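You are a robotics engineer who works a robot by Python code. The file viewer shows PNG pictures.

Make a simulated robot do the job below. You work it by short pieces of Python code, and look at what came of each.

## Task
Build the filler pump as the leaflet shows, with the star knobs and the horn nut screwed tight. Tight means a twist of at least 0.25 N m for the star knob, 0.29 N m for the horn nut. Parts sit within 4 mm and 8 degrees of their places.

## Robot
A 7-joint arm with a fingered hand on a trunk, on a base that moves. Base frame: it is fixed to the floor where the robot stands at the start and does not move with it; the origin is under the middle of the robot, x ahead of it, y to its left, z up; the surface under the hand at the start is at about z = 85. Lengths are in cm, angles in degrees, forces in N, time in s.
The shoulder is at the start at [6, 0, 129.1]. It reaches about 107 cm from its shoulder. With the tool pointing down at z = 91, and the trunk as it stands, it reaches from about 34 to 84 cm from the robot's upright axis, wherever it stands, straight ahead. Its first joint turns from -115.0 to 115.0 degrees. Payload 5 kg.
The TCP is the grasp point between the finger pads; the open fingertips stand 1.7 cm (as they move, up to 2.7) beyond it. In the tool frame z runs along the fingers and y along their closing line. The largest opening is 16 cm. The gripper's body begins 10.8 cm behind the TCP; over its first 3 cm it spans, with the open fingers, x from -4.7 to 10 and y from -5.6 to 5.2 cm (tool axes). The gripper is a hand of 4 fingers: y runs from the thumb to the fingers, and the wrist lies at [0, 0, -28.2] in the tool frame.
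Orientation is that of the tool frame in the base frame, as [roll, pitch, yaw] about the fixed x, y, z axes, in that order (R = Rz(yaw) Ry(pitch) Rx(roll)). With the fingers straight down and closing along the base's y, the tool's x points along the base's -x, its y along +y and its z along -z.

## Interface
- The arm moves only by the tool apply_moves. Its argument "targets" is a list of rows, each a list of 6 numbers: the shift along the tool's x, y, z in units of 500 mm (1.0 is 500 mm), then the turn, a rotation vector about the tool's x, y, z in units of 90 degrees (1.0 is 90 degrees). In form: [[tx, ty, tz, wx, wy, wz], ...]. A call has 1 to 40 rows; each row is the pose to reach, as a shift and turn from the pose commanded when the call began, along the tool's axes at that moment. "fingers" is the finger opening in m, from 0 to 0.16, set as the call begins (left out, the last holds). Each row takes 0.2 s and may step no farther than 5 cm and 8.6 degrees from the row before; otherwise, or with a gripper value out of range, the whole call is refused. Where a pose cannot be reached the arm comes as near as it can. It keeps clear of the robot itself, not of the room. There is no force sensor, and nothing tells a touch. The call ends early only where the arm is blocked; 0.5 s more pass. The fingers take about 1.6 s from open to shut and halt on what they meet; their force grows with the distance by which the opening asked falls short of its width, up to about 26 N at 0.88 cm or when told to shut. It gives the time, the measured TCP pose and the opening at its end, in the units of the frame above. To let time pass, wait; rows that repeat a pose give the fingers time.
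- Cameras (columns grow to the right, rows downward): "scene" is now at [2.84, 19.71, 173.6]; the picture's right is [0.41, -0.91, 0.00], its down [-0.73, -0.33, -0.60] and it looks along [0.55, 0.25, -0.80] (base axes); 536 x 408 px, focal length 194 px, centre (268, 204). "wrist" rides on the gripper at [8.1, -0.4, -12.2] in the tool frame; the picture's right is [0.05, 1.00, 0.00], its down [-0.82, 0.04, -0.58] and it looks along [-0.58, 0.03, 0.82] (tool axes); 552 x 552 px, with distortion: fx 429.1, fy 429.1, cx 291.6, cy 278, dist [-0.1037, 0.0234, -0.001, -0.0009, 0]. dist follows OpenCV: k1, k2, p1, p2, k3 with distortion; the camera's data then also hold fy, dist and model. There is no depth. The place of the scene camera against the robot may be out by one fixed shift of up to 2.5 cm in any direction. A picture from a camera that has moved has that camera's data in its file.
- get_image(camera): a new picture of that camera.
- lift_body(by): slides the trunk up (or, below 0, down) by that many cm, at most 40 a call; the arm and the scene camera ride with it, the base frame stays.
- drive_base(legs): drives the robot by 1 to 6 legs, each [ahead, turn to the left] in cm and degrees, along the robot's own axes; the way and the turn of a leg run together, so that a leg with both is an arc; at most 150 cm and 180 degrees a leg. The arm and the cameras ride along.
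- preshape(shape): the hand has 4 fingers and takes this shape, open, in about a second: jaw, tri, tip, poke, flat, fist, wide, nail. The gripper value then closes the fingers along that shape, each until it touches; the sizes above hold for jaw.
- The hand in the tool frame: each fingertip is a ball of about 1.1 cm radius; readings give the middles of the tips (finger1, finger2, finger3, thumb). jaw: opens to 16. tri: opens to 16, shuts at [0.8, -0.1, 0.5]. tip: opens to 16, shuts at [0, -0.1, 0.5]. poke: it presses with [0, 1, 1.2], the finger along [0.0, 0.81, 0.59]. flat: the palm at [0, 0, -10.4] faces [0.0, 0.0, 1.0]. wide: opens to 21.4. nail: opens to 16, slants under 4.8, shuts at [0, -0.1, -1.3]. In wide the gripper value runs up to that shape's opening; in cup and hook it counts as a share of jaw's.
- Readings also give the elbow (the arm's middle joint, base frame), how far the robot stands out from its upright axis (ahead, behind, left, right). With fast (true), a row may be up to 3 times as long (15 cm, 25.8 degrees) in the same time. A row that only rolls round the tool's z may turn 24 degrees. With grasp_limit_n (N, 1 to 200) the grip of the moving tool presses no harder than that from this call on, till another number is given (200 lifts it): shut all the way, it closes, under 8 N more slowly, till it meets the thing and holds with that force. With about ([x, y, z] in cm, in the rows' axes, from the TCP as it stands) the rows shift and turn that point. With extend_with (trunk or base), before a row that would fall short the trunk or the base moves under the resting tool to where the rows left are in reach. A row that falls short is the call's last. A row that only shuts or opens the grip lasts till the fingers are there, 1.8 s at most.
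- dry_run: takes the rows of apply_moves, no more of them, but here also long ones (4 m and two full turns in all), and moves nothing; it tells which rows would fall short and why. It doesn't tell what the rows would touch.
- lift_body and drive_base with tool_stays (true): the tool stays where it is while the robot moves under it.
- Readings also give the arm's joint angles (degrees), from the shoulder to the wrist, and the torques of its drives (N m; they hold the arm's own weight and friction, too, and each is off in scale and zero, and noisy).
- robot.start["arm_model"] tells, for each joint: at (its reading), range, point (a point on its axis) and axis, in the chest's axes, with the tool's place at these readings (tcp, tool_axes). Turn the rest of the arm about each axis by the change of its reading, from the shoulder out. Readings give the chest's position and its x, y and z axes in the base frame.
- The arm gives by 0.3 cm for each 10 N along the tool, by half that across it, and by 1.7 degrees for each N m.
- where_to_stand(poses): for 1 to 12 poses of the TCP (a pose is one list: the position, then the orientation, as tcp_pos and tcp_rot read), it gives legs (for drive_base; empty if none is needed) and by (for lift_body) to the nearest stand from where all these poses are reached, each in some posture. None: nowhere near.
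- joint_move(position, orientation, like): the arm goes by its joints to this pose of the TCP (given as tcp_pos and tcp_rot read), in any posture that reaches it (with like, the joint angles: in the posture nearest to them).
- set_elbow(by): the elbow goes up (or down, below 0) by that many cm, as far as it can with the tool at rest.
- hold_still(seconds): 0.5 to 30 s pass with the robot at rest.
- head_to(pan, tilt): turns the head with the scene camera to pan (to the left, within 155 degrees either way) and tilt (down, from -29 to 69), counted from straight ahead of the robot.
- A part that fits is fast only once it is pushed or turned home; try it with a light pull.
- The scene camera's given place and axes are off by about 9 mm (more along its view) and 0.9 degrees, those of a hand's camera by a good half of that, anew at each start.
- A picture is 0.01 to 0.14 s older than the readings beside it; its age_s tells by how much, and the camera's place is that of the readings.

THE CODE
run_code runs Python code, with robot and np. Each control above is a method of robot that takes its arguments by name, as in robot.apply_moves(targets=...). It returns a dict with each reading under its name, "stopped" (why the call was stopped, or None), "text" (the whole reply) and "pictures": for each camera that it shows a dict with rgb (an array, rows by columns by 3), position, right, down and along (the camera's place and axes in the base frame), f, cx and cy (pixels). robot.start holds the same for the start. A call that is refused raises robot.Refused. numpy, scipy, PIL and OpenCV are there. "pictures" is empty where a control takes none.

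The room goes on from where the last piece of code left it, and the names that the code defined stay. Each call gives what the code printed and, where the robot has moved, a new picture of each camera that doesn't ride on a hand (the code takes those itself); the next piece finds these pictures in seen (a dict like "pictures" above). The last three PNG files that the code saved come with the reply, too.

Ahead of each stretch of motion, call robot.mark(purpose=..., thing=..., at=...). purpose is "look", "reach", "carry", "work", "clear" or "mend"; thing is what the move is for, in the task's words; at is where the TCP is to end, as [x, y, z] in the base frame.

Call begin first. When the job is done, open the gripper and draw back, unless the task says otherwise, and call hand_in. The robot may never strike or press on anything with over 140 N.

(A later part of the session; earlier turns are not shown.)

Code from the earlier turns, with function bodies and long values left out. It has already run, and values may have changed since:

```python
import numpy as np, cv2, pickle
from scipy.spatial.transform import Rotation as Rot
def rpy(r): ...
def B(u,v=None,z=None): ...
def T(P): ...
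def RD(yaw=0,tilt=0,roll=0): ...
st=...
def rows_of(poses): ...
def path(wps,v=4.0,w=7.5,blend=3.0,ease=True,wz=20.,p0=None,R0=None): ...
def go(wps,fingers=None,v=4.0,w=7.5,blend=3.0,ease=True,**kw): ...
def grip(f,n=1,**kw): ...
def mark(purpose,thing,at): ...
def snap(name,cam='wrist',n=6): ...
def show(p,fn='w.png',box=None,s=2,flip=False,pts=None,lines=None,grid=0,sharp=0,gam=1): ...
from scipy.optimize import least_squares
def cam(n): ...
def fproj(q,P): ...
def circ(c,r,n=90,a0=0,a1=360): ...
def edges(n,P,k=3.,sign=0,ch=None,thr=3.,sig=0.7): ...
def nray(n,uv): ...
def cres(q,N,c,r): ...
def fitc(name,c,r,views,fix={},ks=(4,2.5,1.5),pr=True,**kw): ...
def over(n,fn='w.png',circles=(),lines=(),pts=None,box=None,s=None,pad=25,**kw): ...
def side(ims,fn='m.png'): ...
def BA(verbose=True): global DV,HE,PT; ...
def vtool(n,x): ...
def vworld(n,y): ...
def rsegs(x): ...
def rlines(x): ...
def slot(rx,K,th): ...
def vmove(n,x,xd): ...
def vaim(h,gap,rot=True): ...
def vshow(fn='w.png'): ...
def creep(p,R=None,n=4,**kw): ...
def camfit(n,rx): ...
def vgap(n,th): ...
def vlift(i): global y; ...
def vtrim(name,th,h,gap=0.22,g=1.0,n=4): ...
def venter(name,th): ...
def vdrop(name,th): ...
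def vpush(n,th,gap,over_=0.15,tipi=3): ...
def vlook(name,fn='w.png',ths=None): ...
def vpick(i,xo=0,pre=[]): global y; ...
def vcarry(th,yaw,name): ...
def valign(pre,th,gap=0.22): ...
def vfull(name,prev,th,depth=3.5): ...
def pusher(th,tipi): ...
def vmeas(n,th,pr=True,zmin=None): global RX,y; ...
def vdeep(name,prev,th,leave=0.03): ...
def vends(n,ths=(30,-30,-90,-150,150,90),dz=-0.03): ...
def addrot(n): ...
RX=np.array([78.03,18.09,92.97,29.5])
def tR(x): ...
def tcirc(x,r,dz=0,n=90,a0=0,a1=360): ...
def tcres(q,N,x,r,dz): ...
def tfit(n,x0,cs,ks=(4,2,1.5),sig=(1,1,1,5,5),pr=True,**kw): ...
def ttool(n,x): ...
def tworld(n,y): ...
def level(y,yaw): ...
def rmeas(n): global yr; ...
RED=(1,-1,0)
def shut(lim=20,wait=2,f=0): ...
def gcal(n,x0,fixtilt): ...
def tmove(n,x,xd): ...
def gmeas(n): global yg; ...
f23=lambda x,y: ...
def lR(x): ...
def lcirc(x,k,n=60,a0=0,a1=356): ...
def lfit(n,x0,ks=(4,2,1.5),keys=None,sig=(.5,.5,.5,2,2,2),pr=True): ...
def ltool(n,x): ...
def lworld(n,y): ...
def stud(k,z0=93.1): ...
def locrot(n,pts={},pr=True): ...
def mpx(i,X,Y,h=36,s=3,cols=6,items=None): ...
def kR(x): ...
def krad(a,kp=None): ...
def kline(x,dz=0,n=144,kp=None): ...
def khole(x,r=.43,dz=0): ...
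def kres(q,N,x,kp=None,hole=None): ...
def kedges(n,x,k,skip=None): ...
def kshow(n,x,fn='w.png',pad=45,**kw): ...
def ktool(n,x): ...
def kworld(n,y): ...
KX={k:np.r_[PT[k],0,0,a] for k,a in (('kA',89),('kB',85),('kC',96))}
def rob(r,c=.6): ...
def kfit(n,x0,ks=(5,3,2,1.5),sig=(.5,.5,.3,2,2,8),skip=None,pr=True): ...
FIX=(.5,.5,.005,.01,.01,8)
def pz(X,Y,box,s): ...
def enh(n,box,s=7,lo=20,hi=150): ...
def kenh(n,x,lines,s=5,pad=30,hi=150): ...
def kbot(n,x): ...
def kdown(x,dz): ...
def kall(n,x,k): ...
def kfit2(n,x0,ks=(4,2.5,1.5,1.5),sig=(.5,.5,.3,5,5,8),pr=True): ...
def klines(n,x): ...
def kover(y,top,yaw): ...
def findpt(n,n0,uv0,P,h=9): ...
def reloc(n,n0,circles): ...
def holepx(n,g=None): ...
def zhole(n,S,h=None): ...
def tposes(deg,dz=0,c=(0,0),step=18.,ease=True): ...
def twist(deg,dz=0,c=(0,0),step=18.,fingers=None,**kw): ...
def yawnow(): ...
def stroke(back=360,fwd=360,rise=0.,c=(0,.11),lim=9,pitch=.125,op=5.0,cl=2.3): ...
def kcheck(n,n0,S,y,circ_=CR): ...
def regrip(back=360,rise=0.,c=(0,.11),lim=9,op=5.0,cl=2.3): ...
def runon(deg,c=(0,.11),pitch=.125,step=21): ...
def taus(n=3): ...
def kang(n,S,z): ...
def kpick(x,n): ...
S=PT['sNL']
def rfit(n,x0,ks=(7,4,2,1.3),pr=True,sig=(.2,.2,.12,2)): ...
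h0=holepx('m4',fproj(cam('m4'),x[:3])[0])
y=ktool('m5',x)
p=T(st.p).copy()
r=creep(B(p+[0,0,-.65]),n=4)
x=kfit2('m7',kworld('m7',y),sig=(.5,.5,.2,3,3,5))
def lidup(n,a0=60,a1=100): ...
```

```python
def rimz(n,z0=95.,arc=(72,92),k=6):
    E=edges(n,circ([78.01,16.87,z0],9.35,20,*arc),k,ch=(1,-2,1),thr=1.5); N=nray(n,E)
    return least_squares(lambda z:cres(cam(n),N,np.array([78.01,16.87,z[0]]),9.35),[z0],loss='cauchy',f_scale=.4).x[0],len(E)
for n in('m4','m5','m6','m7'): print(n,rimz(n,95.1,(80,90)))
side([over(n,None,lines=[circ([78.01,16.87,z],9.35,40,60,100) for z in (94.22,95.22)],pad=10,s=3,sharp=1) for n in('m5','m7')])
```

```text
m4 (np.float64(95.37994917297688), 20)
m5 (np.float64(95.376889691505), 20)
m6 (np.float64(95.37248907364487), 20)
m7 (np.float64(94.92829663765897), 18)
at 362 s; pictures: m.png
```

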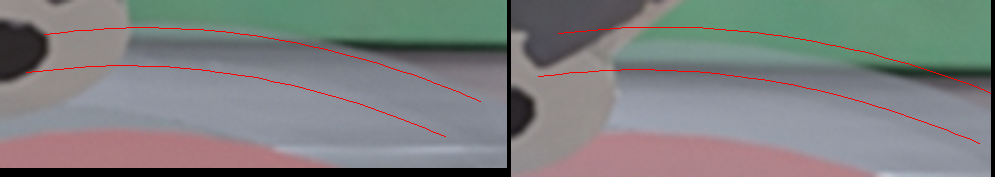

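```python
p=T(st.p).copy()
r=creep(B(p+[0.02,-.02,-.42]),n=4)
snap('m8'); locrot('m8'); x=kfit2('m8',kworld('m8',y),sig=(.5,.5,.2,3,3,5)); print(x[:2]-S[:2],ktool('m8',x)[0],holepx('m8',h0),h0,r['fingertips'])
print(rimz('m8',94.7,(80,90)),zhole('m8',S,holepx('m8',h0)))
```

```text
t=362.8 T [70.12 23.51 96.92] err [-0.16 -0.07  0.18] rot err [-0.  -0.1 -0.2] w 2.89 stop None
   q [  -2.4   35.3   34.6  130.5  -54.4   31.2 -136.1] tau [  0.15 -17.42   4.59  -6.19   0.01  -0.45  -0.04]
dv m8 [ 0.05  0.03  0.05 -0.01  0.09  0.01]
knob m8 [70.04, 23.658, 97.5, -0.313, 2.73, -150.617] (124, 0.27) (28, 0.78) (45, 0.22)
[ 0.01 -0.04] [-0.09  0.17 -0.6 ] [301.04 290.6 ] [303.06 289.1 ] [[3.02, 2.0, 0.5], [0.0, 2.8, 0.63], [-3.02, 1.84, 0.52], [-0.06, -2.66, 0.47]]
(np.float64(94.78828679618603), 18) (np.float64(97.42071404497811), array([-0.01, -0.  ]))
at 363 s; pictures: scene
```

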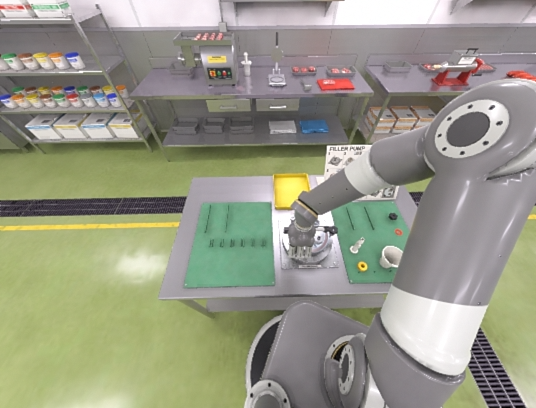

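```python
mark('work','star knob',st.p+[0,0,-.1])
CC=(-.05,.16)
r=twist(360,-.16,CC,step=20)
snap('m9'); locrot('m9'); x=kfit2('m9',kworld('m9',y),sig=(.5,.5,.2,3,3,15)); print(x[:2]-S[:2],ktool('m9',x)[0],holepx('m9',h0),r['fingertips'])
print(rimz('m9',94.7,(80,90)),zhole('m9',S,holepx('m9',h0)),r['joints allow a turn about the tool\'s z of'])
```

```text
t=366.9 T [70.23 23.43 96.68] err [-0.06 -0.15  0.1 ] rot err [-0.1  0.1  0.2] w 2.79 stop None
   q [-77.8  42.8 -49.  130.3  51.2  41.2 126.6] tau [  0.65 -15.66  -6.22  -3.99   0.5    0.03   0.26]
dv m9 [ 0.04 -0.01  0.11 -0.02  0.06  0.42]
knob m9 [70.008, 23.653, 97.344, 1.109, 0.513, -148.31] (118, 0.32) (26, 0.4) (41, 0.29)
[-0.02 -0.05] [-0.07  0.26 -0.66] [302.87 291.89] [[3.02, 2.0, 0.5], [0.0, 2.8, 0.63], [-3.02, 1.84, 0.52], [0.04, -2.68, 0.48]]
(np.float64(94.6574969200812), 20) (np.float64(97.28359339158361), array([-0.01, -0.  ])) [70.0, -360.0]
at 367 s; pictures: scene
```

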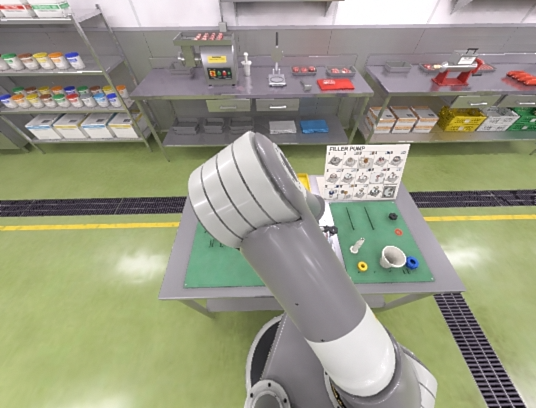

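```python
def kstate(n,S,rim=True):
    snap(n); locrot(n,pr=False); h=holepx(n,np.array([300.,286])); z=zhole(n,S,h); x=kang(n,S,z[0])
    print('   zhole %.2f'%z[0], rimz(n,94.5,(80,90)) if rim else ''); return x
regrip(back=363,rise=.3,c=CC,lim=11); runon(360,CC); x=kstate('m10',S)
```

```text
grip [[2.98, 2.38, 0.54], [0.0, 3.01, 0.6], [-3.02, 2.45, 0.52], [0.02, -2.6, 0.35]] -0.1
t=377.8 yaw 91 q7 125.3 f2 [-0.09  2.88  0.7 ] th [ 0.05 -2.48  0.34] tau 0.04 rot err -0.30 z err 0.02
knob m10 [70.03 23.64 97.26  0.76  1.32 37.08] score 89 in tool [ 0.01  0.31 -0.53] lag 6.1
   zhole 97.17 (np.float64(94.4995108386772), 20)
at 378 s; pictures: scene
```

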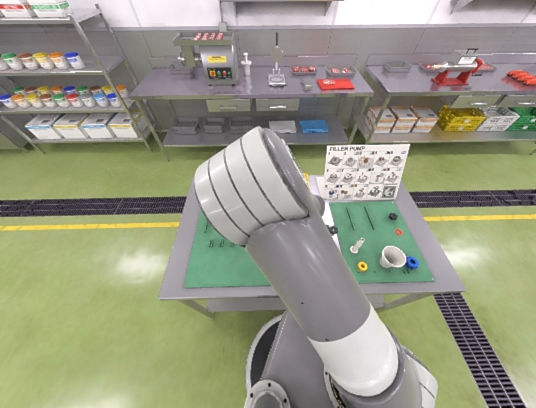

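```python
regrip(back=365,rise=.08,c=CC,lim=12); runon(362,CC); x=kstate('m11',S)
lag=(x[5]-yawnow()+15)%60-15
if lag<12:
    regrip(back=360+lag-1,rise=0,c=CC,lim=13); runon(360+lag-1,CC); x=kstate('m12',S)
```

```text
grip [[2.99, 2.16, 0.31], [0.02, 2.89, 0.65], [-3.05, 1.99, 0.31], [0.03, -2.66, 0.32]] 0.02
t=389.6 yaw 94 q7 123.6 f2 [-0.01  2.89  0.69] th [ 0.03 -2.66  0.32] tau 0.02 rot err -0.20 z err -0.10
knob m11 [70.04 23.65 97.13  0.44  1.57 40.16] score 91 in tool [-0.02  0.27 -0.38] lag 6.2
   zhole 97.05 (np.float64(94.38327052565754), 20)
   grip [[2.96, 2.09, 0.33], [0.06, 2.83, 0.64], [-2.95, 2.11, 0.41], [-0.01, -2.68, 0.31]] -0.12
t=409.4 yaw 94 q7 122.9 f2 [-0.08  2.89  0.64] th [-0.01 -2.68  0.31] tau 0.21 rot err 0.10 z err 0.02
knob m12 [ 70.03  23.64  97.     0.98   1.22 -18.  ] score 93 in tool [-0.02  0.28 -0.43] lag 8.0
   zhole 96.93 (np.float64(94.26808020956683), 20)
at 411 s; pictures: scene
```

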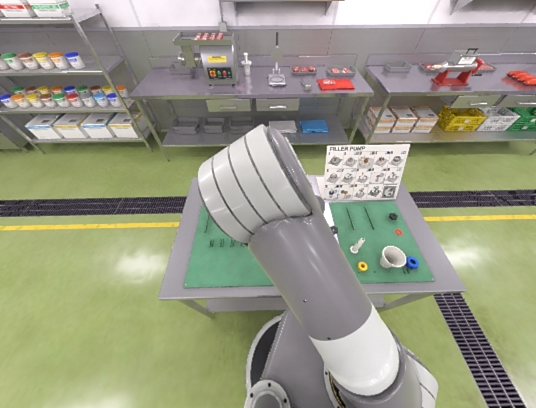

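```python
def tighten(first,c,stepdeg=24,nmax=8,lim=.42):
    runon(first,c)
    for i in range(nmax):
        if st.last['joint torques'][6]>lim or st.last['joint angles'][6]>160: break
        runon(stepdeg,c,step=stepdeg/2 if stepdeg>10 else stepdeg)
CC=(-.03,.25)
regrip(back=307,rise=0,c=CC,lim=22); tighten(110,CC)
snap('m13'); x=kang('m13',S,96.85)
show('m13','w.png',box=(190,160,410,380),s=4,flip=True,sharp=.7,gam=.6)
```

```text
grip [[3.04, 1.92, 0.42], [-0.07, 2.95, 0.62], [-2.97, 1.97, 0.35], [0.0, -2.58, 0.14]] 0.17
t=420.3 yaw -69 q7 -16.7 f2 [0.07 3.15 0.65] th [ 0.03 -2.65  0.44] tau -0.07 rot err 0.30 z err 0.05
t=421.3 yaw -93 q7 -0.2 f2 [0.03 2.95 0.73] th [-0.12 -2.49  0.38] tau 0.08 rot err 0.10 z err -0.07
t=422.2 yaw -117 q7 16.2 f2 [-0.04  3.02  0.77] th [-0.02 -2.76  0.35] tau 0.43 rot err 0.50 z err -0.05
knob m13 [70.04 23.74 96.95 -1.27 -0.33 28.31] score 101 in tool [-0.36  0.4  -0.41] lag 25.3
at 422 s; pictures: scene, w.png
```

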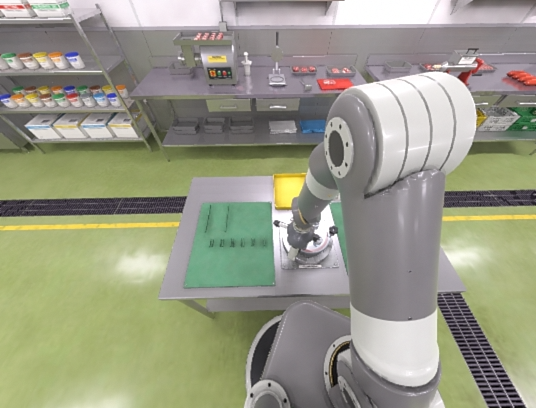

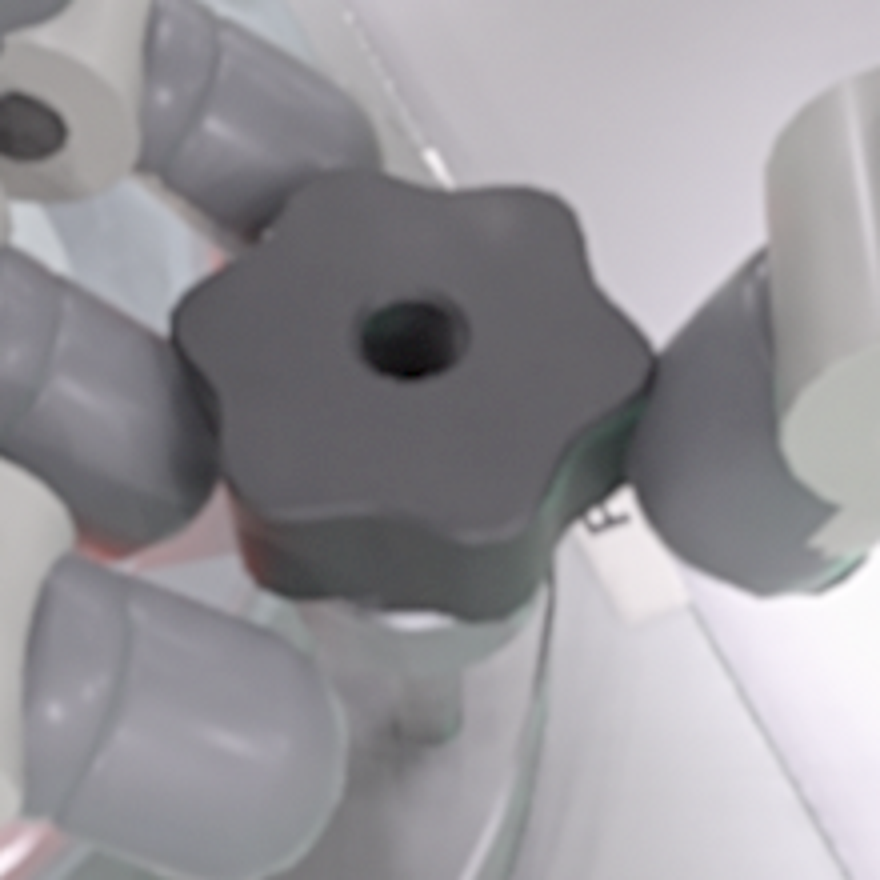

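```python
grip(2.3,n=1,grasp_limit_n=200,quiet=True)
for i in range(2):
    runon(5,CC,step=2.5,pitch=0)
    if st.last['joint torques'][6]>.58: break
taus(2)
snap('m14'); x=kang('m14',S,96.85)
show('m14','w.png',box=(190,160,410,380),s=4,flip=True,sharp=.7,gam=.6)
```

```text
t=424.0 yaw -122 q7 19.6 f2 [0.02 2.98 0.75] th [-0.02 -2.76  0.35] tau 0.32 rot err 0.60 z err 0.04
t=424.9 yaw -127 q7 23.3 f2 [0.02 2.9  0.73] th [ 0.03 -2.55  0.42] tau 0.62 rot err 0.50 z err 0.01
tau7 [0.3  0.34] mean 0.32 rot err [0.5 0.5]
knob m14 [69.94 23.78 96.89 -1.43 -1.01 28.73] score 94 in tool [-0.62  0.26 -0.4 ] lag 35.7
at 426 s; pictures: scene, w.png
```

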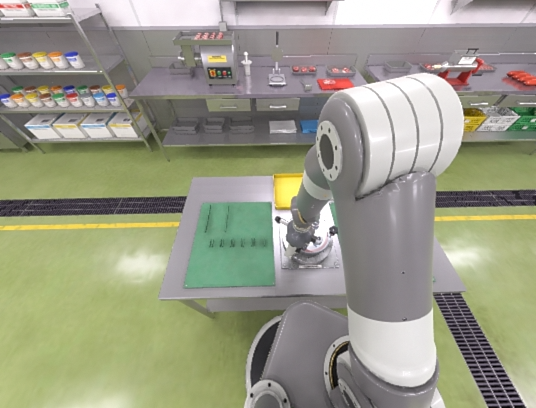

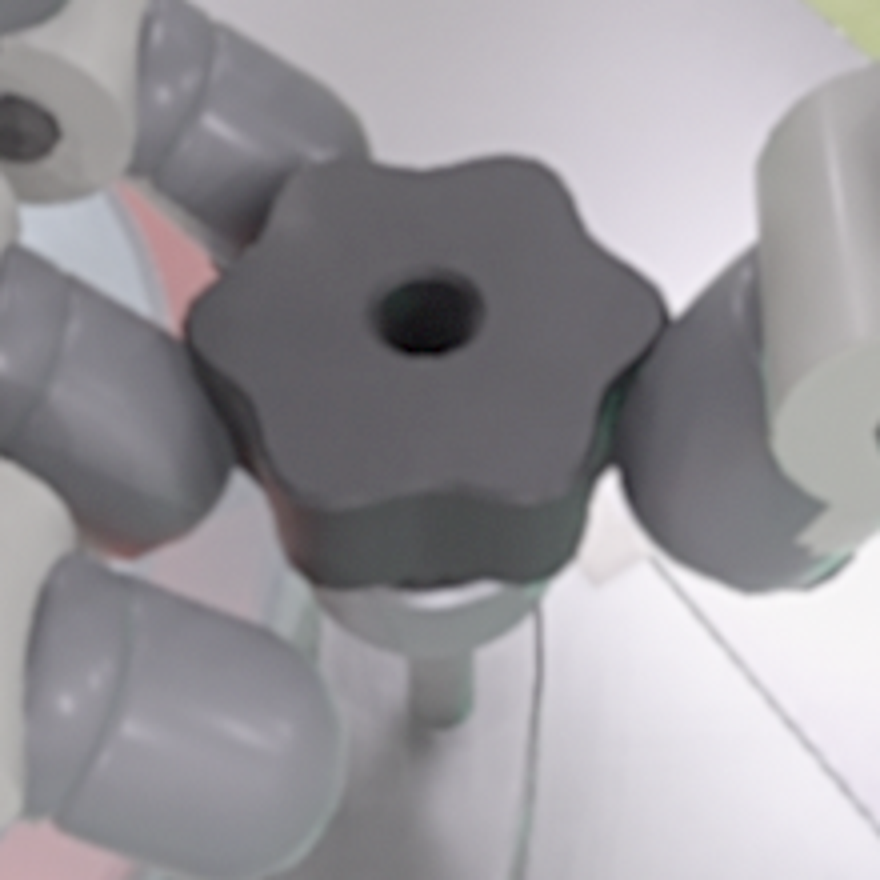

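```python
def snug(lag,n,S,c=(0,.11),rise=-.05):
    grip(5.0,n=1,quiet=True)
    twist(-(lag+1),rise,c,step=20,quiet=True)
    r=grip(2.3,n=1,grasp_limit_n=200,quiet=True); print(r['fingertips'])
    runon(17,c,step=6,pitch=0)
    for i in range(2):
        e=Rot.from_matrix(rpy(st.last['tcp_rot'])@st.R.T).as_rotvec(degrees=True)[2]
        if st.last['joint torques'][6]>.5 and e>.9: break
        runon(5,c,step=2.5,pitch=0)
    snap(n); return kang(n,S,96.85)
x=snug(35.7,'m15',S,CC)
show('m15','w.png',box=(190,160,410,380),s=4,flip=True,sharp=.7,gam=.6)
```

```text
[[2.99, 1.59, 0.24], [0.03, 3.05, 0.7], [-2.98, 1.54, 0.26], [0.02, -2.23, 0.13]]
t=432.3 yaw -107 q7 9.5 f2 [0.03 3.06 0.77] th [-0.03 -2.45  0.33] tau 0.56 rot err 0.90 z err 0.18
knob m15 [70.08 23.7  96.81 -1.15 -0.18 28.01] score 104 in tool [ 0.03  0.43 -0.42] lag 15.3
at 432 s; pictures: scene, w.png
```

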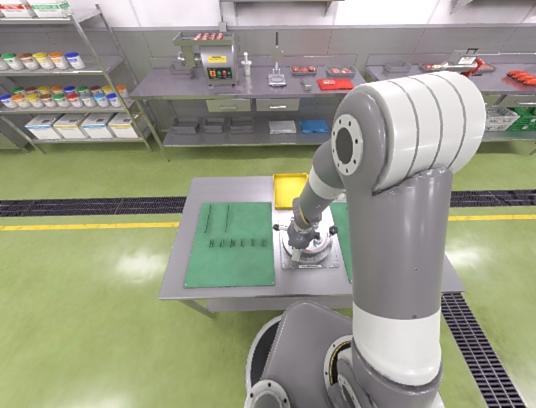

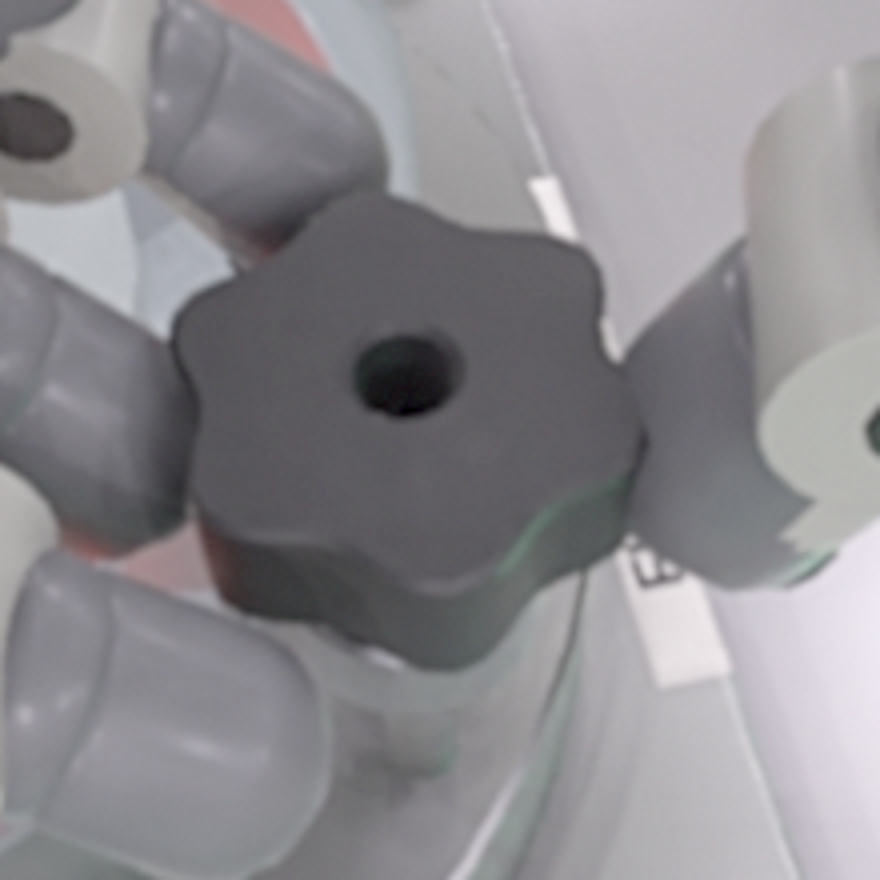

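```python
p=T(st.p).copy(); ka=KX['kA']; yaw=ka[5]-120
W=[(B(p[0],p[1],102),RD(yawnow())),(B(86,-19,102),RD(-45)),(B(ka[0],ka[1],97),RD(yaw-3)),(B(ka[0],ka[1],92.5),RD(yaw))]
d=robot.dry_run(targets=rows_of(path(W+[(B(ka[0],ka[1],87.9),RD(yaw))],v=4,w=8.3)))['text']; print(d)
if 'every row is in reach' in d:
    mark('clear','star knob',B(p+[0,0,5]))
    grip(5.2,n=1,quiet=True)
    mark('reach','star knob',B(ka[0],ka[1],87.9))
    r=go(W,v=4,w=8.3)
    snap('n1'); x=kfit2('n1',ka,sig=FIX); print(ktool('n1',x)[0])
    kshow('n1',x,box=(0,0,552,552),s=2.6)
```

```text
every row is in reach
fingertips at the last pose, as now bent (base frame): [[91.7, 9.5, 87.4], [94.9, 10.3, 87.0], [97.6, 8.5, 87.3], [94.0, 4.7, 87.5]]
t=439.0 T [ 89.79 -30.    92.51] err [-0.08 -0.07  0.01] rot err [ 0.24  0.2  -0.  ] w 5.22 stop None
   q [  15.2   76.7    4.5   39.2  -26.2   75.9 -117.1] tau [  0.29 -36.04   0.47 -10.85   0.05  -0.01   0.03]
knob n1 [89.893, -29.765, 88.156, 0.0, -0.0, 88.051] (142, 0.34) (27, 0.38) (56, 0.09)
[-0.09  0.09  4.17]
at 444 s; pictures: scene, w.png
```

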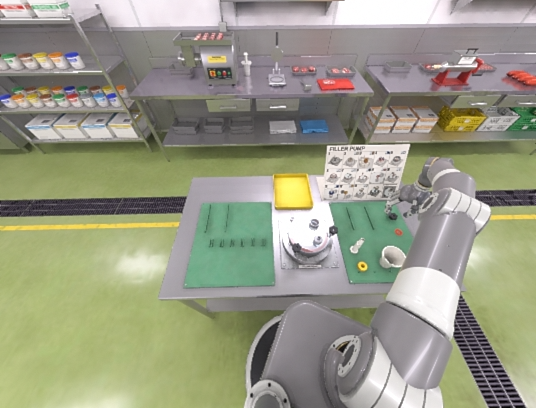

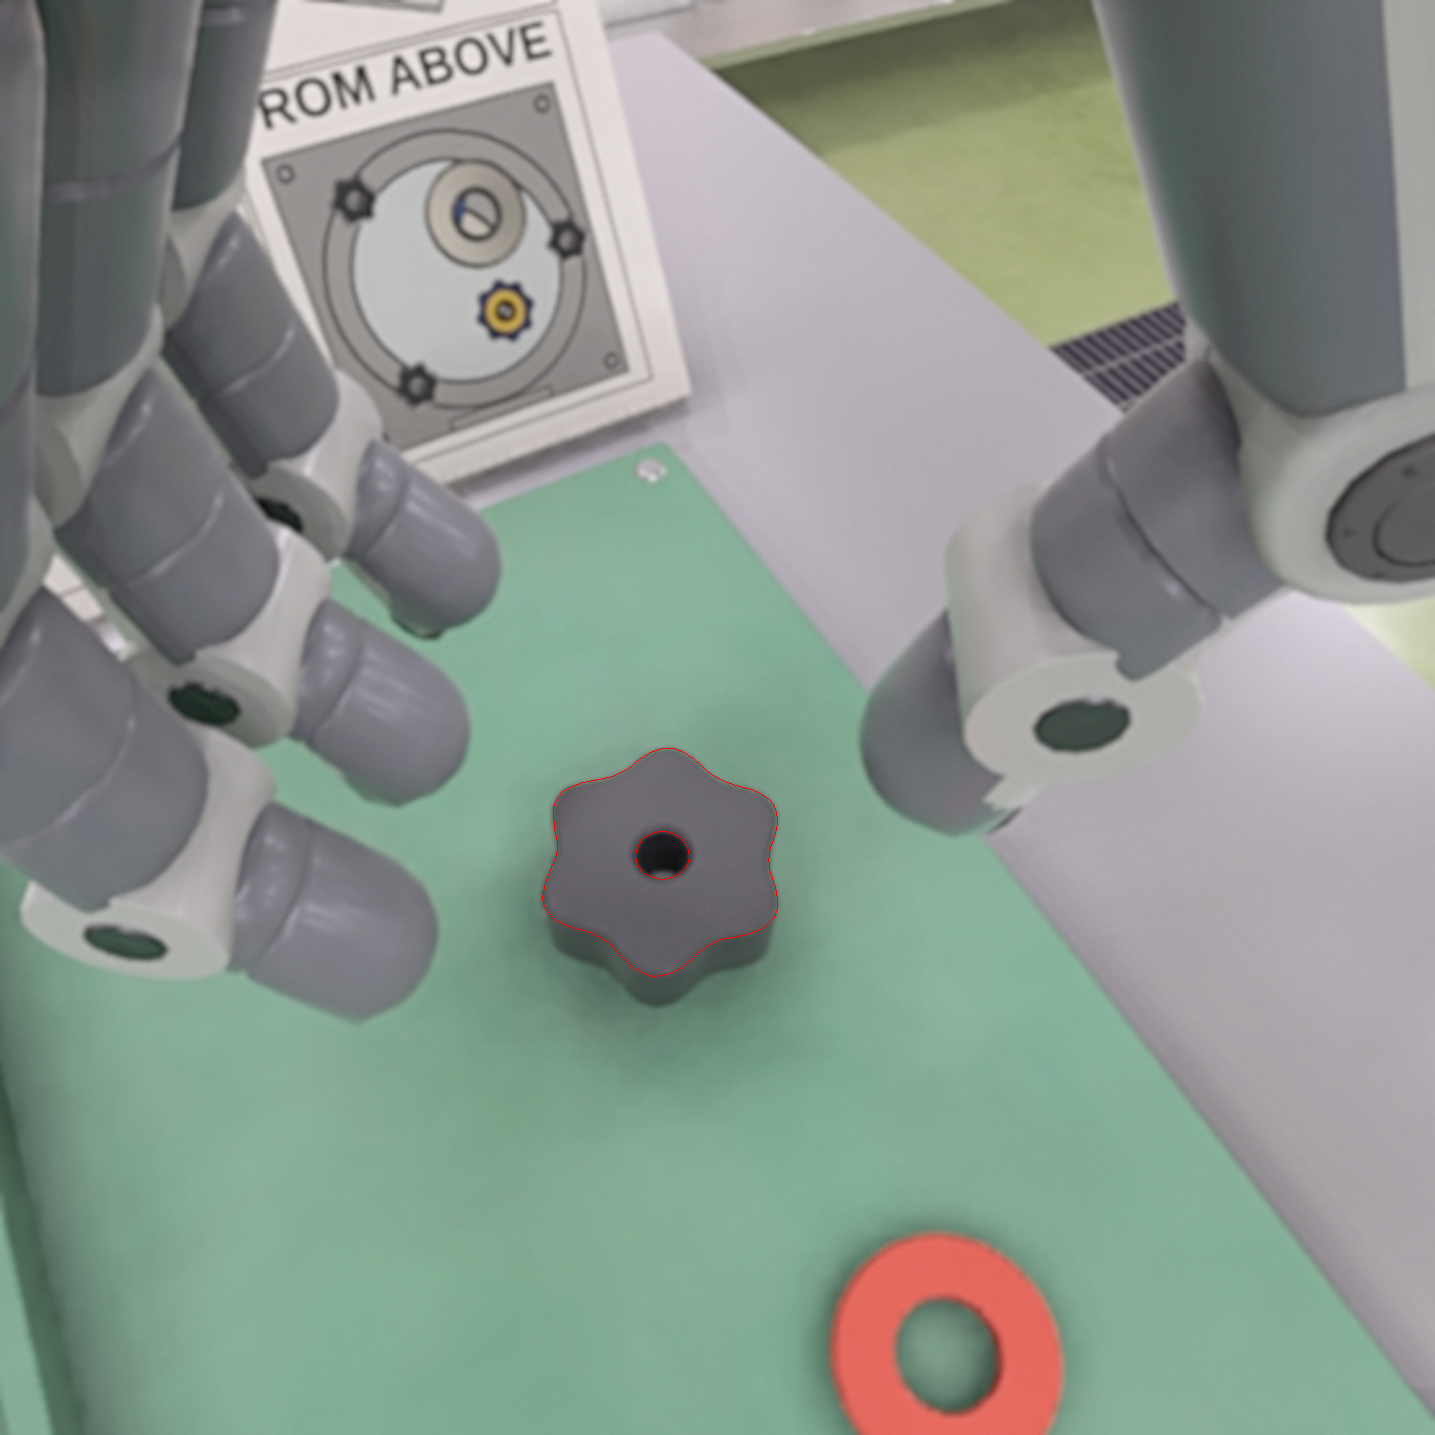

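```python
p=T(st.p).copy()
go([(B(p[0]+.03,p[1],87.95),RD(x[5]-120))],v=2.5,quiet=True)
r=grip(2.3,n=2,grasp_limit_n=9.5); print(r['fingertips'])
S=PT['sFL']; p=T(st.p).copy()
mark('carry','star knob',B(S[0],S[1],97.1))
r=go([(B(p+[0,0,3]),None)],v=1.8,quiet=True)
snap('n3'); x=kfit2('n3',kworld('n3',(np.array([-.05,.2,-.4]),y[1])),ks=(7,4,2.5,1.5)); y=ktool('n3',x); print(y, r['fingertips'])
over('n3','w.png',lines=klines('n3',x),pad=90,sharp=.7,gam=.6)
assert abs(y[0][2]+.4)<.3 and abs(y[0][1]-.15)<.25 and abs(y[1][2,2])>.998
Y0=84
r=go([(B(p[0]-1.5,p[1]+2,102),RD(-24)),(B(86.2,20,102.5),RD(72)),(kover(y,[S[0],S[1],99.2],Y0),RD(Y0))],v=4,w=8)
snap('n4'); locrot('n4'); x=kfit2('n4',kworld('n4',y),sig=(.5,.5,.05,.5,.5,5)); print(ktool('n4',x)[0],x[:2]-S[:2])
print(r['joints allow a turn about the tool\'s z of'])
over('n4','w.png',lines=klines('n4',x)+rlines(np.array(RX)),circles=['lugFL'],pts=[PT['bFL'],PT['mLfr']],box=(0,0,552,552),s=2.6,sharp=.7)
```

```text
t=446.7 T [ 89.83 -29.96  87.87] err [-0.07 -0.03 -0.08] rot err [0.24 0.2  0.25] w 3.11 stop None
   q [  15.    82.4    4.6   34.8  -25.9   74.3 -116.5] tau [  0.59 -35.17   0.12 -11.64   0.11   0.08  -0.08]
[[3.02, 2.18, 0.55], [-0.02, 2.82, 0.65], [-2.99, 2.2, 0.46], [0.07, -2.66, 0.37]]
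knob n3 [90.071, -29.56, 91.226, -0.45, 0.988, 89.192] (127, 0.26) (25, 0.57) (55, 0.24)
(array([-0.09,  0.26, -0.46]), array([[ 0.51,  0.86, -0.01],
       [ 0.86, -0.51,  0.02],
       [ 0.01, -0.02, -1.  ]])) [[2.97, 1.96, 0.49], [-0.02, 2.82, 0.65], [-2.93, 1.93, 0.54], [-0.03, -2.7, 0.37]]
t=452.0 T [86.47 23.44 98.57] err [ 0.05 -0.07 -0.17] rot err [ 0.12  0.19 -0.3 ] w 2.7 stop None
   q [  -8.9   45.6   29.3  100.9  -44.1   49.  -157.2] tau [  0.56 -25.23   4.58  -7.56   0.08   0.04  -0.07]
dv n4 [ 0.    0.09  0.04 -0.01 -0.02  0.06]
knob n4 [86.281, 23.699, 99.011, 0.733, -1.726, -156.607] (117, 0.27) (30, 0.3) (49, 0.25)
[-0.1   0.23 -0.39] [0.1  0.07]
[360.0, -20.0]
at 452 s; pictures: scene, w.png
```

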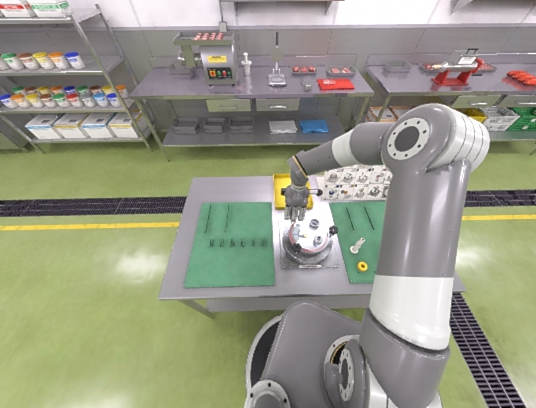

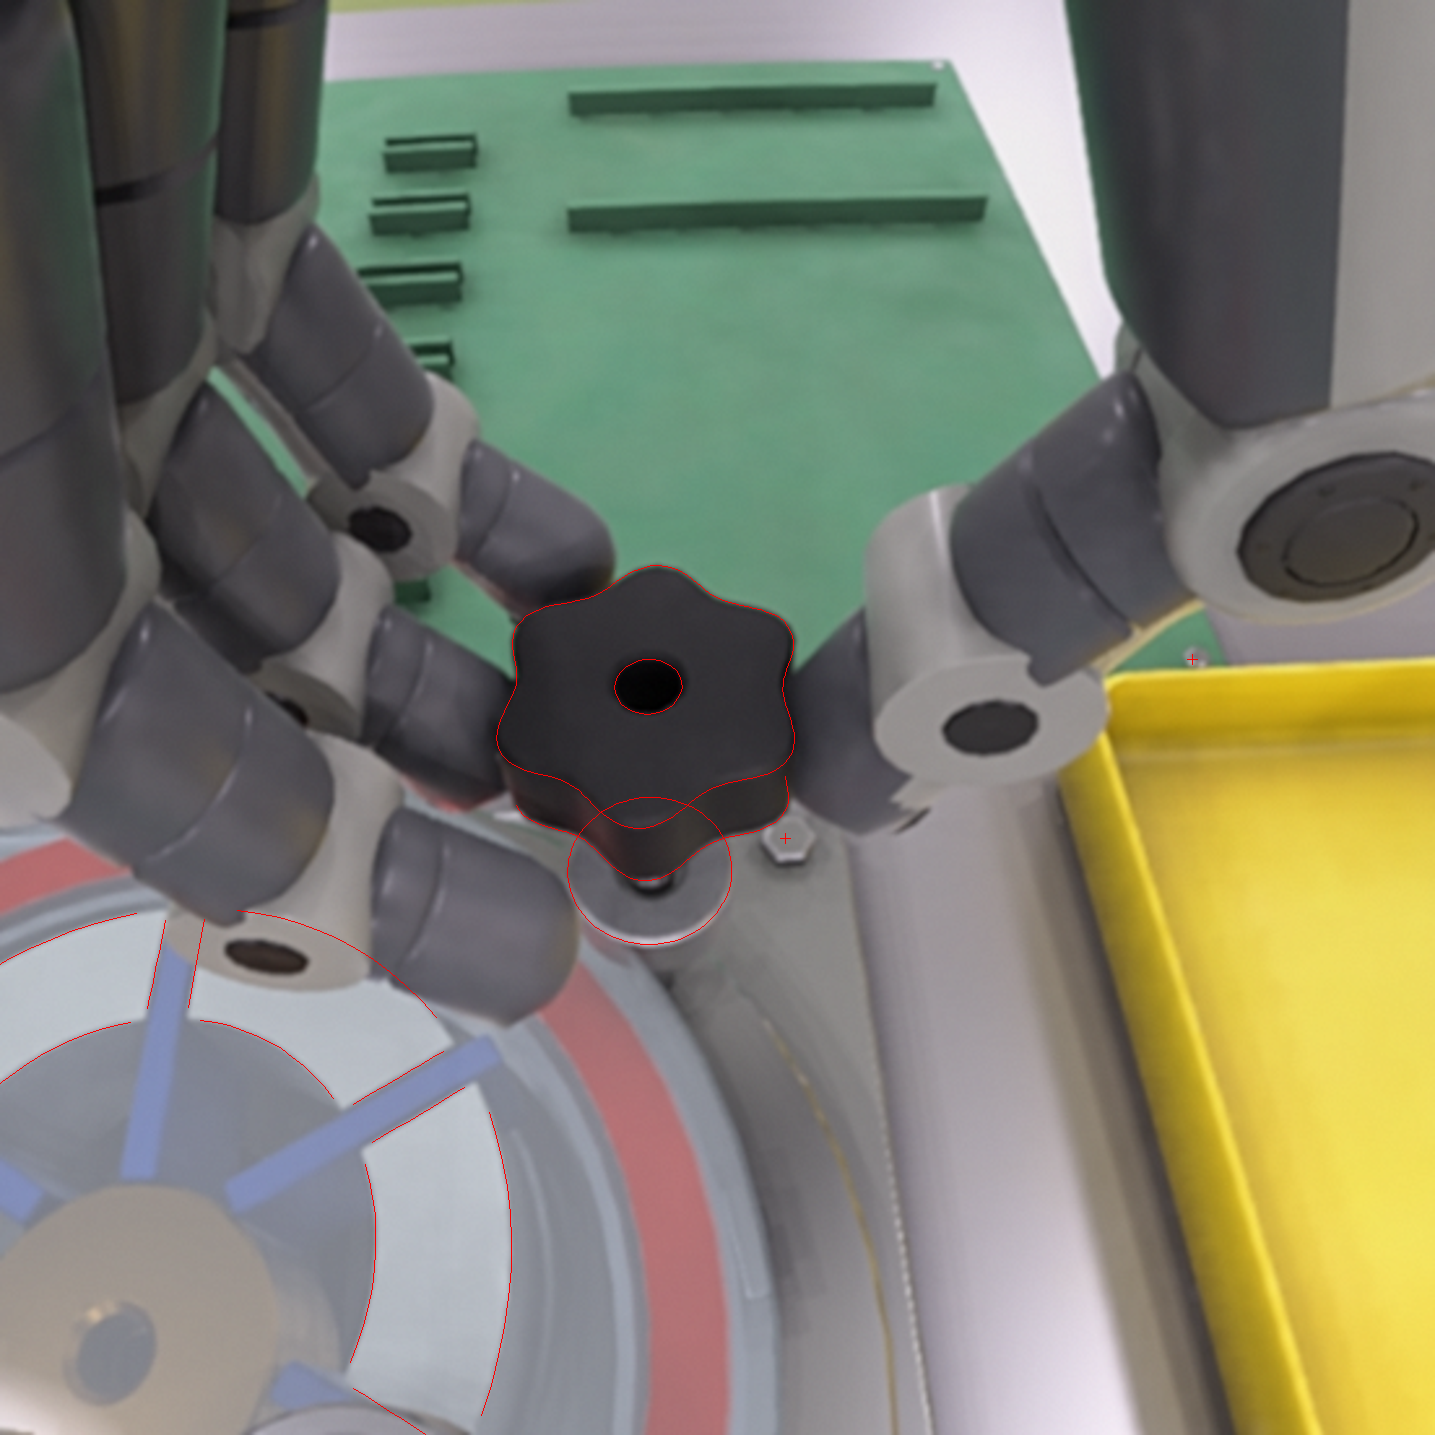

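```python
p=T(st.p).copy(); y=ktool('n4',x); h0=holepx('n4',fproj(cam('n4'),x[:3])[0])
r=creep(B(p+[-.07,-.04,-.85]),n=7)
snap('n5'); locrot('n5'); x=kfit2('n5',kworld('n5',y),sig=(.5,.5,.2,3,3,5)); print(x[:2]-S[:2],ktool('n5',x)[0],holepx('n5',h0),h0,r['fingertips'])
over('n5','w.png',lines=klines('n5',x),circles=['lugFL'],pad=70,sharp=.7,gam=.6)
```

```text
t=453.6 T [86.38 23.35 97.95] err [ 0.02 -0.13  0.06] rot err [ 0.12  0.19 -0.4 ] w 2.7 stop None
   q [  -9.1   46.3   29.   100.9  -44.3   48.2 -156.6] tau [  0.82 -25.08   4.33  -7.81  -0.09  -0.13  -0.02]
dv n5 [ 0.07  0.09  0.09 -0.02 -0.02 -0.05]
knob n5 [86.213, 23.641, 98.295, 0.166, -0.788, -156.682] (116, 0.26) (30, 0.29) (54, 0.16)
[0.04 0.01] [-0.12  0.22 -0.42] [301.63 288.63] [301.97 287.73] [[3.0, 1.94, 0.45], [-0.02, 2.82, 0.65], [-2.93, 1.93, 0.54], [-0.03, -2.7, 0.37]]
at 454 s; pictures: scene, w.png
```

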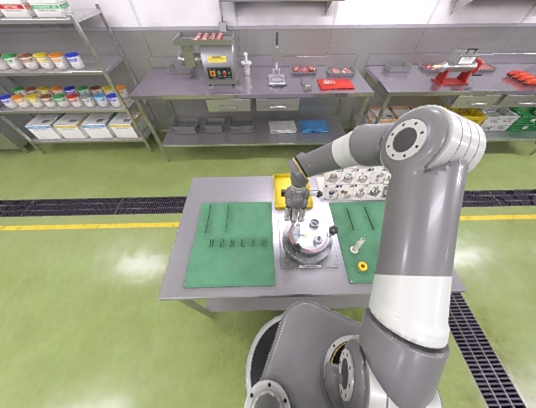

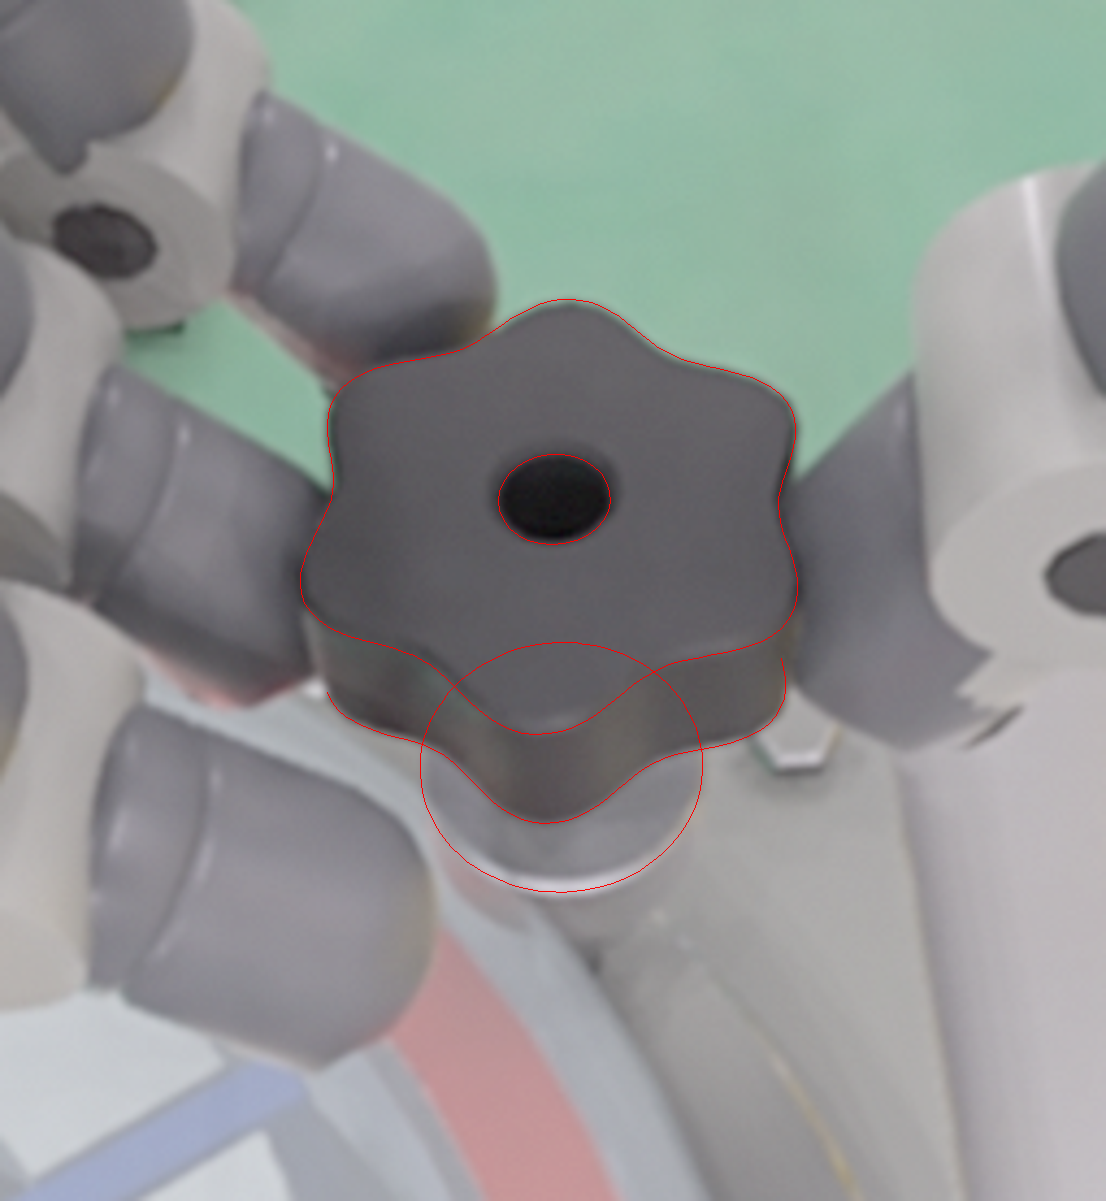

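```python
p=T(st.p).copy()
r=creep(B(p+[0,0,-1.02]),n=5)
snap('n6'); locrot('n6'); z0=zhole('n6',S,holepx('n6',h0))[0]; print(z0,r['fingertips'])
assert z0<97.5
mark('work','star knob',st.p+[0,0,-.5])
CC=(-.06,.2)
runon(360,CC,pitch=.15,step=20); x=kstate('n7',S,False); print(st.last['joints allow a turn about the tool\'s z of'])
```

```text
t=454.9 T [86.28 23.38 97.03] err [-0.07 -0.1   0.16] rot err [ 0.22  0.18 -0.3 ] w 2.71 stop None
   q [  -9.4   47.2   28.6  100.9  -44.7   47.2 -155.9] tau [  0.06 -22.31   4.27  -6.65  -0.16  -0.34  -0.04]
dv n6 [ 0.09 -0.01  0.07 -0.03 -0.04  0.03]
97.37622225839173 [[3.0, 1.94, 0.45], [0.08, 2.77, 0.62], [-2.93, 1.93, 0.54], [-0.03, -2.7, 0.37]]
t=459.1 yaw 84 q7 132.8 f2 [0.08 2.77 0.62] th [-0.03 -2.7   0.37] tau -0.09 rot err -0.20 z err 0.13
knob n7 [86.17 23.56 97.37  1.   -0.38 25.2 ] score 96 in tool [-0.06  0.22 -0.54] lag 1.2
   zhole 97.29 
[60.0, -360.0]
at 459 s; pictures: scene
```

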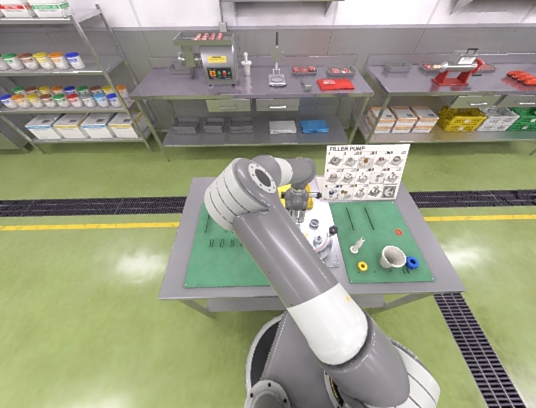

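```python
regrip(back=361,rise=.3,c=CC,lim=10); runon(361,CC); snap('n8')
regrip(back=363,rise=.03,c=CC,lim=10); runon(363,CC); snap('n9')
regrip(back=364,rise=0,c=CC,lim=11); runon(364,CC); x=kstate('n10',S,False)
for n in('n8','n9'):
    locrot(n,pr=False); print(zhole(n,S,holepx(n,h0))[0])
```

```text
grip [[3.15, 2.36, 0.45], [0.04, 2.91, 0.57], [-3.05, 2.42, 0.48], [0.03, -2.61, 0.33]] -0.07
t=470.0 yaw 84 q7 132.7 f2 [0.   2.89 0.66] th [ 0.   -2.61  0.37] tau -0.07 rot err -0.20 z err -0.02
   grip [[3.04, 2.14, 0.57], [0.06, 2.94, 0.57], [-2.92, 2.11, 0.52], [-0.02, -2.63, 0.29]] 0.11
t=480.4 yaw 84 q7 132.6 f2 [0.03 2.87 0.69] th [ 0.02 -2.64  0.39] tau -0.1 rot err -0.10 z err -0.07
   grip [[2.98, 1.74, 0.47], [-0.04, 2.86, 0.72], [-3.0, 1.89, 0.52], [-0.03, -2.63, 0.35]] -0.07
t=491.0 yaw 84 q7 132.9 f2 [-0.04  2.86  0.72] th [-0.03 -2.63  0.35] tau 0.08 rot err 0.20 z err 0.04
knob n10 [86.22 23.57 96.98  0.44  2.28 28.  ] score 98 in tool [ 0.02  0.26 -0.39] lag 4.0
   zhole 96.89 
97.10489581015142
97.00666803844848
at 491 s; pictures: scene
```

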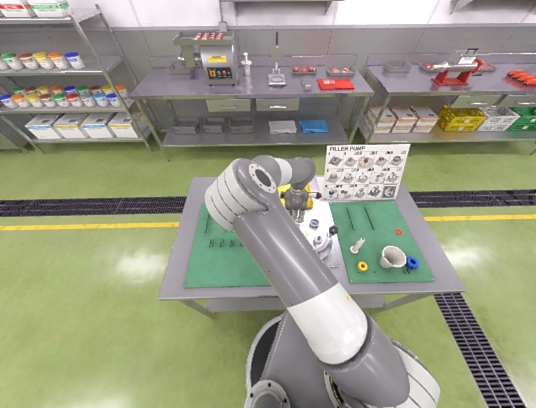

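```python
def rerr(): return Rot.from_matrix(rpy(st.last['tcp_rot'])@st.R.T).as_rotvec(degrees=True)[2]
CC=(0,.3)
regrip(back=304,rise=-.03,c=CC,lim=200); runon(80,CC)
for i in range(10):
    if st.last['joint torques'][6]>.3 or rerr()>.75: break
    runon(18,CC,step=9)
snap('n11'); x=kang('n11',S,96.85)
show('n11','w.png',box=(190,160,410,380),s=4,flip=True,sharp=.7,gam=.6)
```

```text
grip [[3.03, 1.7, 0.28], [-0.01, 3.09, 0.62], [-3.0, 1.76, 0.24], [0.0, -2.24, 0.19]] -0.08
t=498.5 yaw -52 q7 -43.6 f2 [0.05 3.1  0.81] th [ 0.03 -2.44  0.38] tau 0.47 rot err 0.60 z err -0.07
knob n11 [86.1  23.69 96.78  0.13 -1.89 25.62] score 97 in tool [-0.03  0.44 -0.37] lag 17.6
at 499 s; pictures: scene, w.png
```

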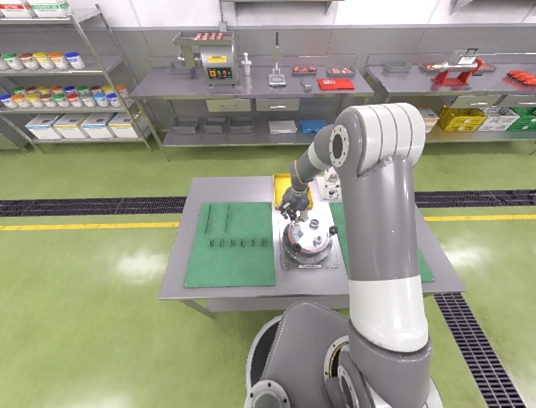

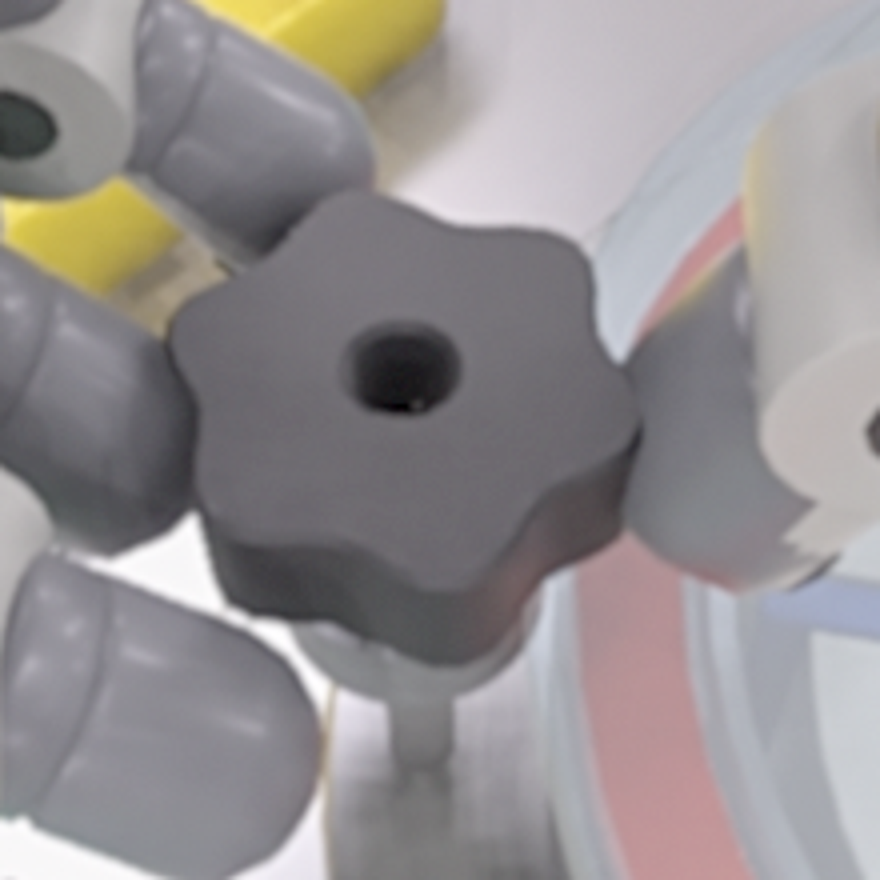

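```python
runon(4.5,CC,step=2.3,pitch=0); taus(1)
snap('n12'); x=kang('n12',S,96.8)
sv={'k1':None,'k2':None,'m1':None,'w3':None,'c1':None}
fitc('seI',[81.56,-30.2,85.85],.72,{'k1':[(-100,20)],'k2':[(-100,20)],'m1':[(-80,40)],'c1':[(-150,-30)]},ch=RED,ks=(4,2,1.5))
fitc('seO',[81.56,-30.2,85.85],1.55,{'k1':[(-60,60)],'k2':[(-120,60)],'m1':[(-110,70)],'c1':[(-180,0)]},ch=RED,ks=(4,2,1.5))
side([over(n,None,circles=['seI','seO'],pad=15,s=6,sharp=.7) for n in('k2','m2','n1')])
```

```text
t=499.3 yaw -56 q7 -40.3 f2 [0.05 3.1  0.81] th [ 0.03 -2.44  0.38] tau 0.55 rot err 1.10 z err -0.08
tau7 [0.47] mean 0.47 rot err [1.1]
knob n12 [86.11 23.65 96.75 -0.4  -1.47 21.62] score 101 in tool [-0.02  0.47 -0.36] lag 18.1
seI [81.472, -30.175, 85.443, 1.05] {'k1': (12, 28, 1.01), 'k2': (18, 21, 0.55), 'm1': (17, 18, 0.18), 'c1': (23, 28, 0.31)}
seO [81.579, -30.06, 85.871, 1.685] {'k1': (13, 30, 1.05), 'k2': (44, 45, 0.18), 'm1': (33, 45, 0.72), 'c1': (29, 45, 0.77)}
at 500 s; pictures: scene, m.png
```

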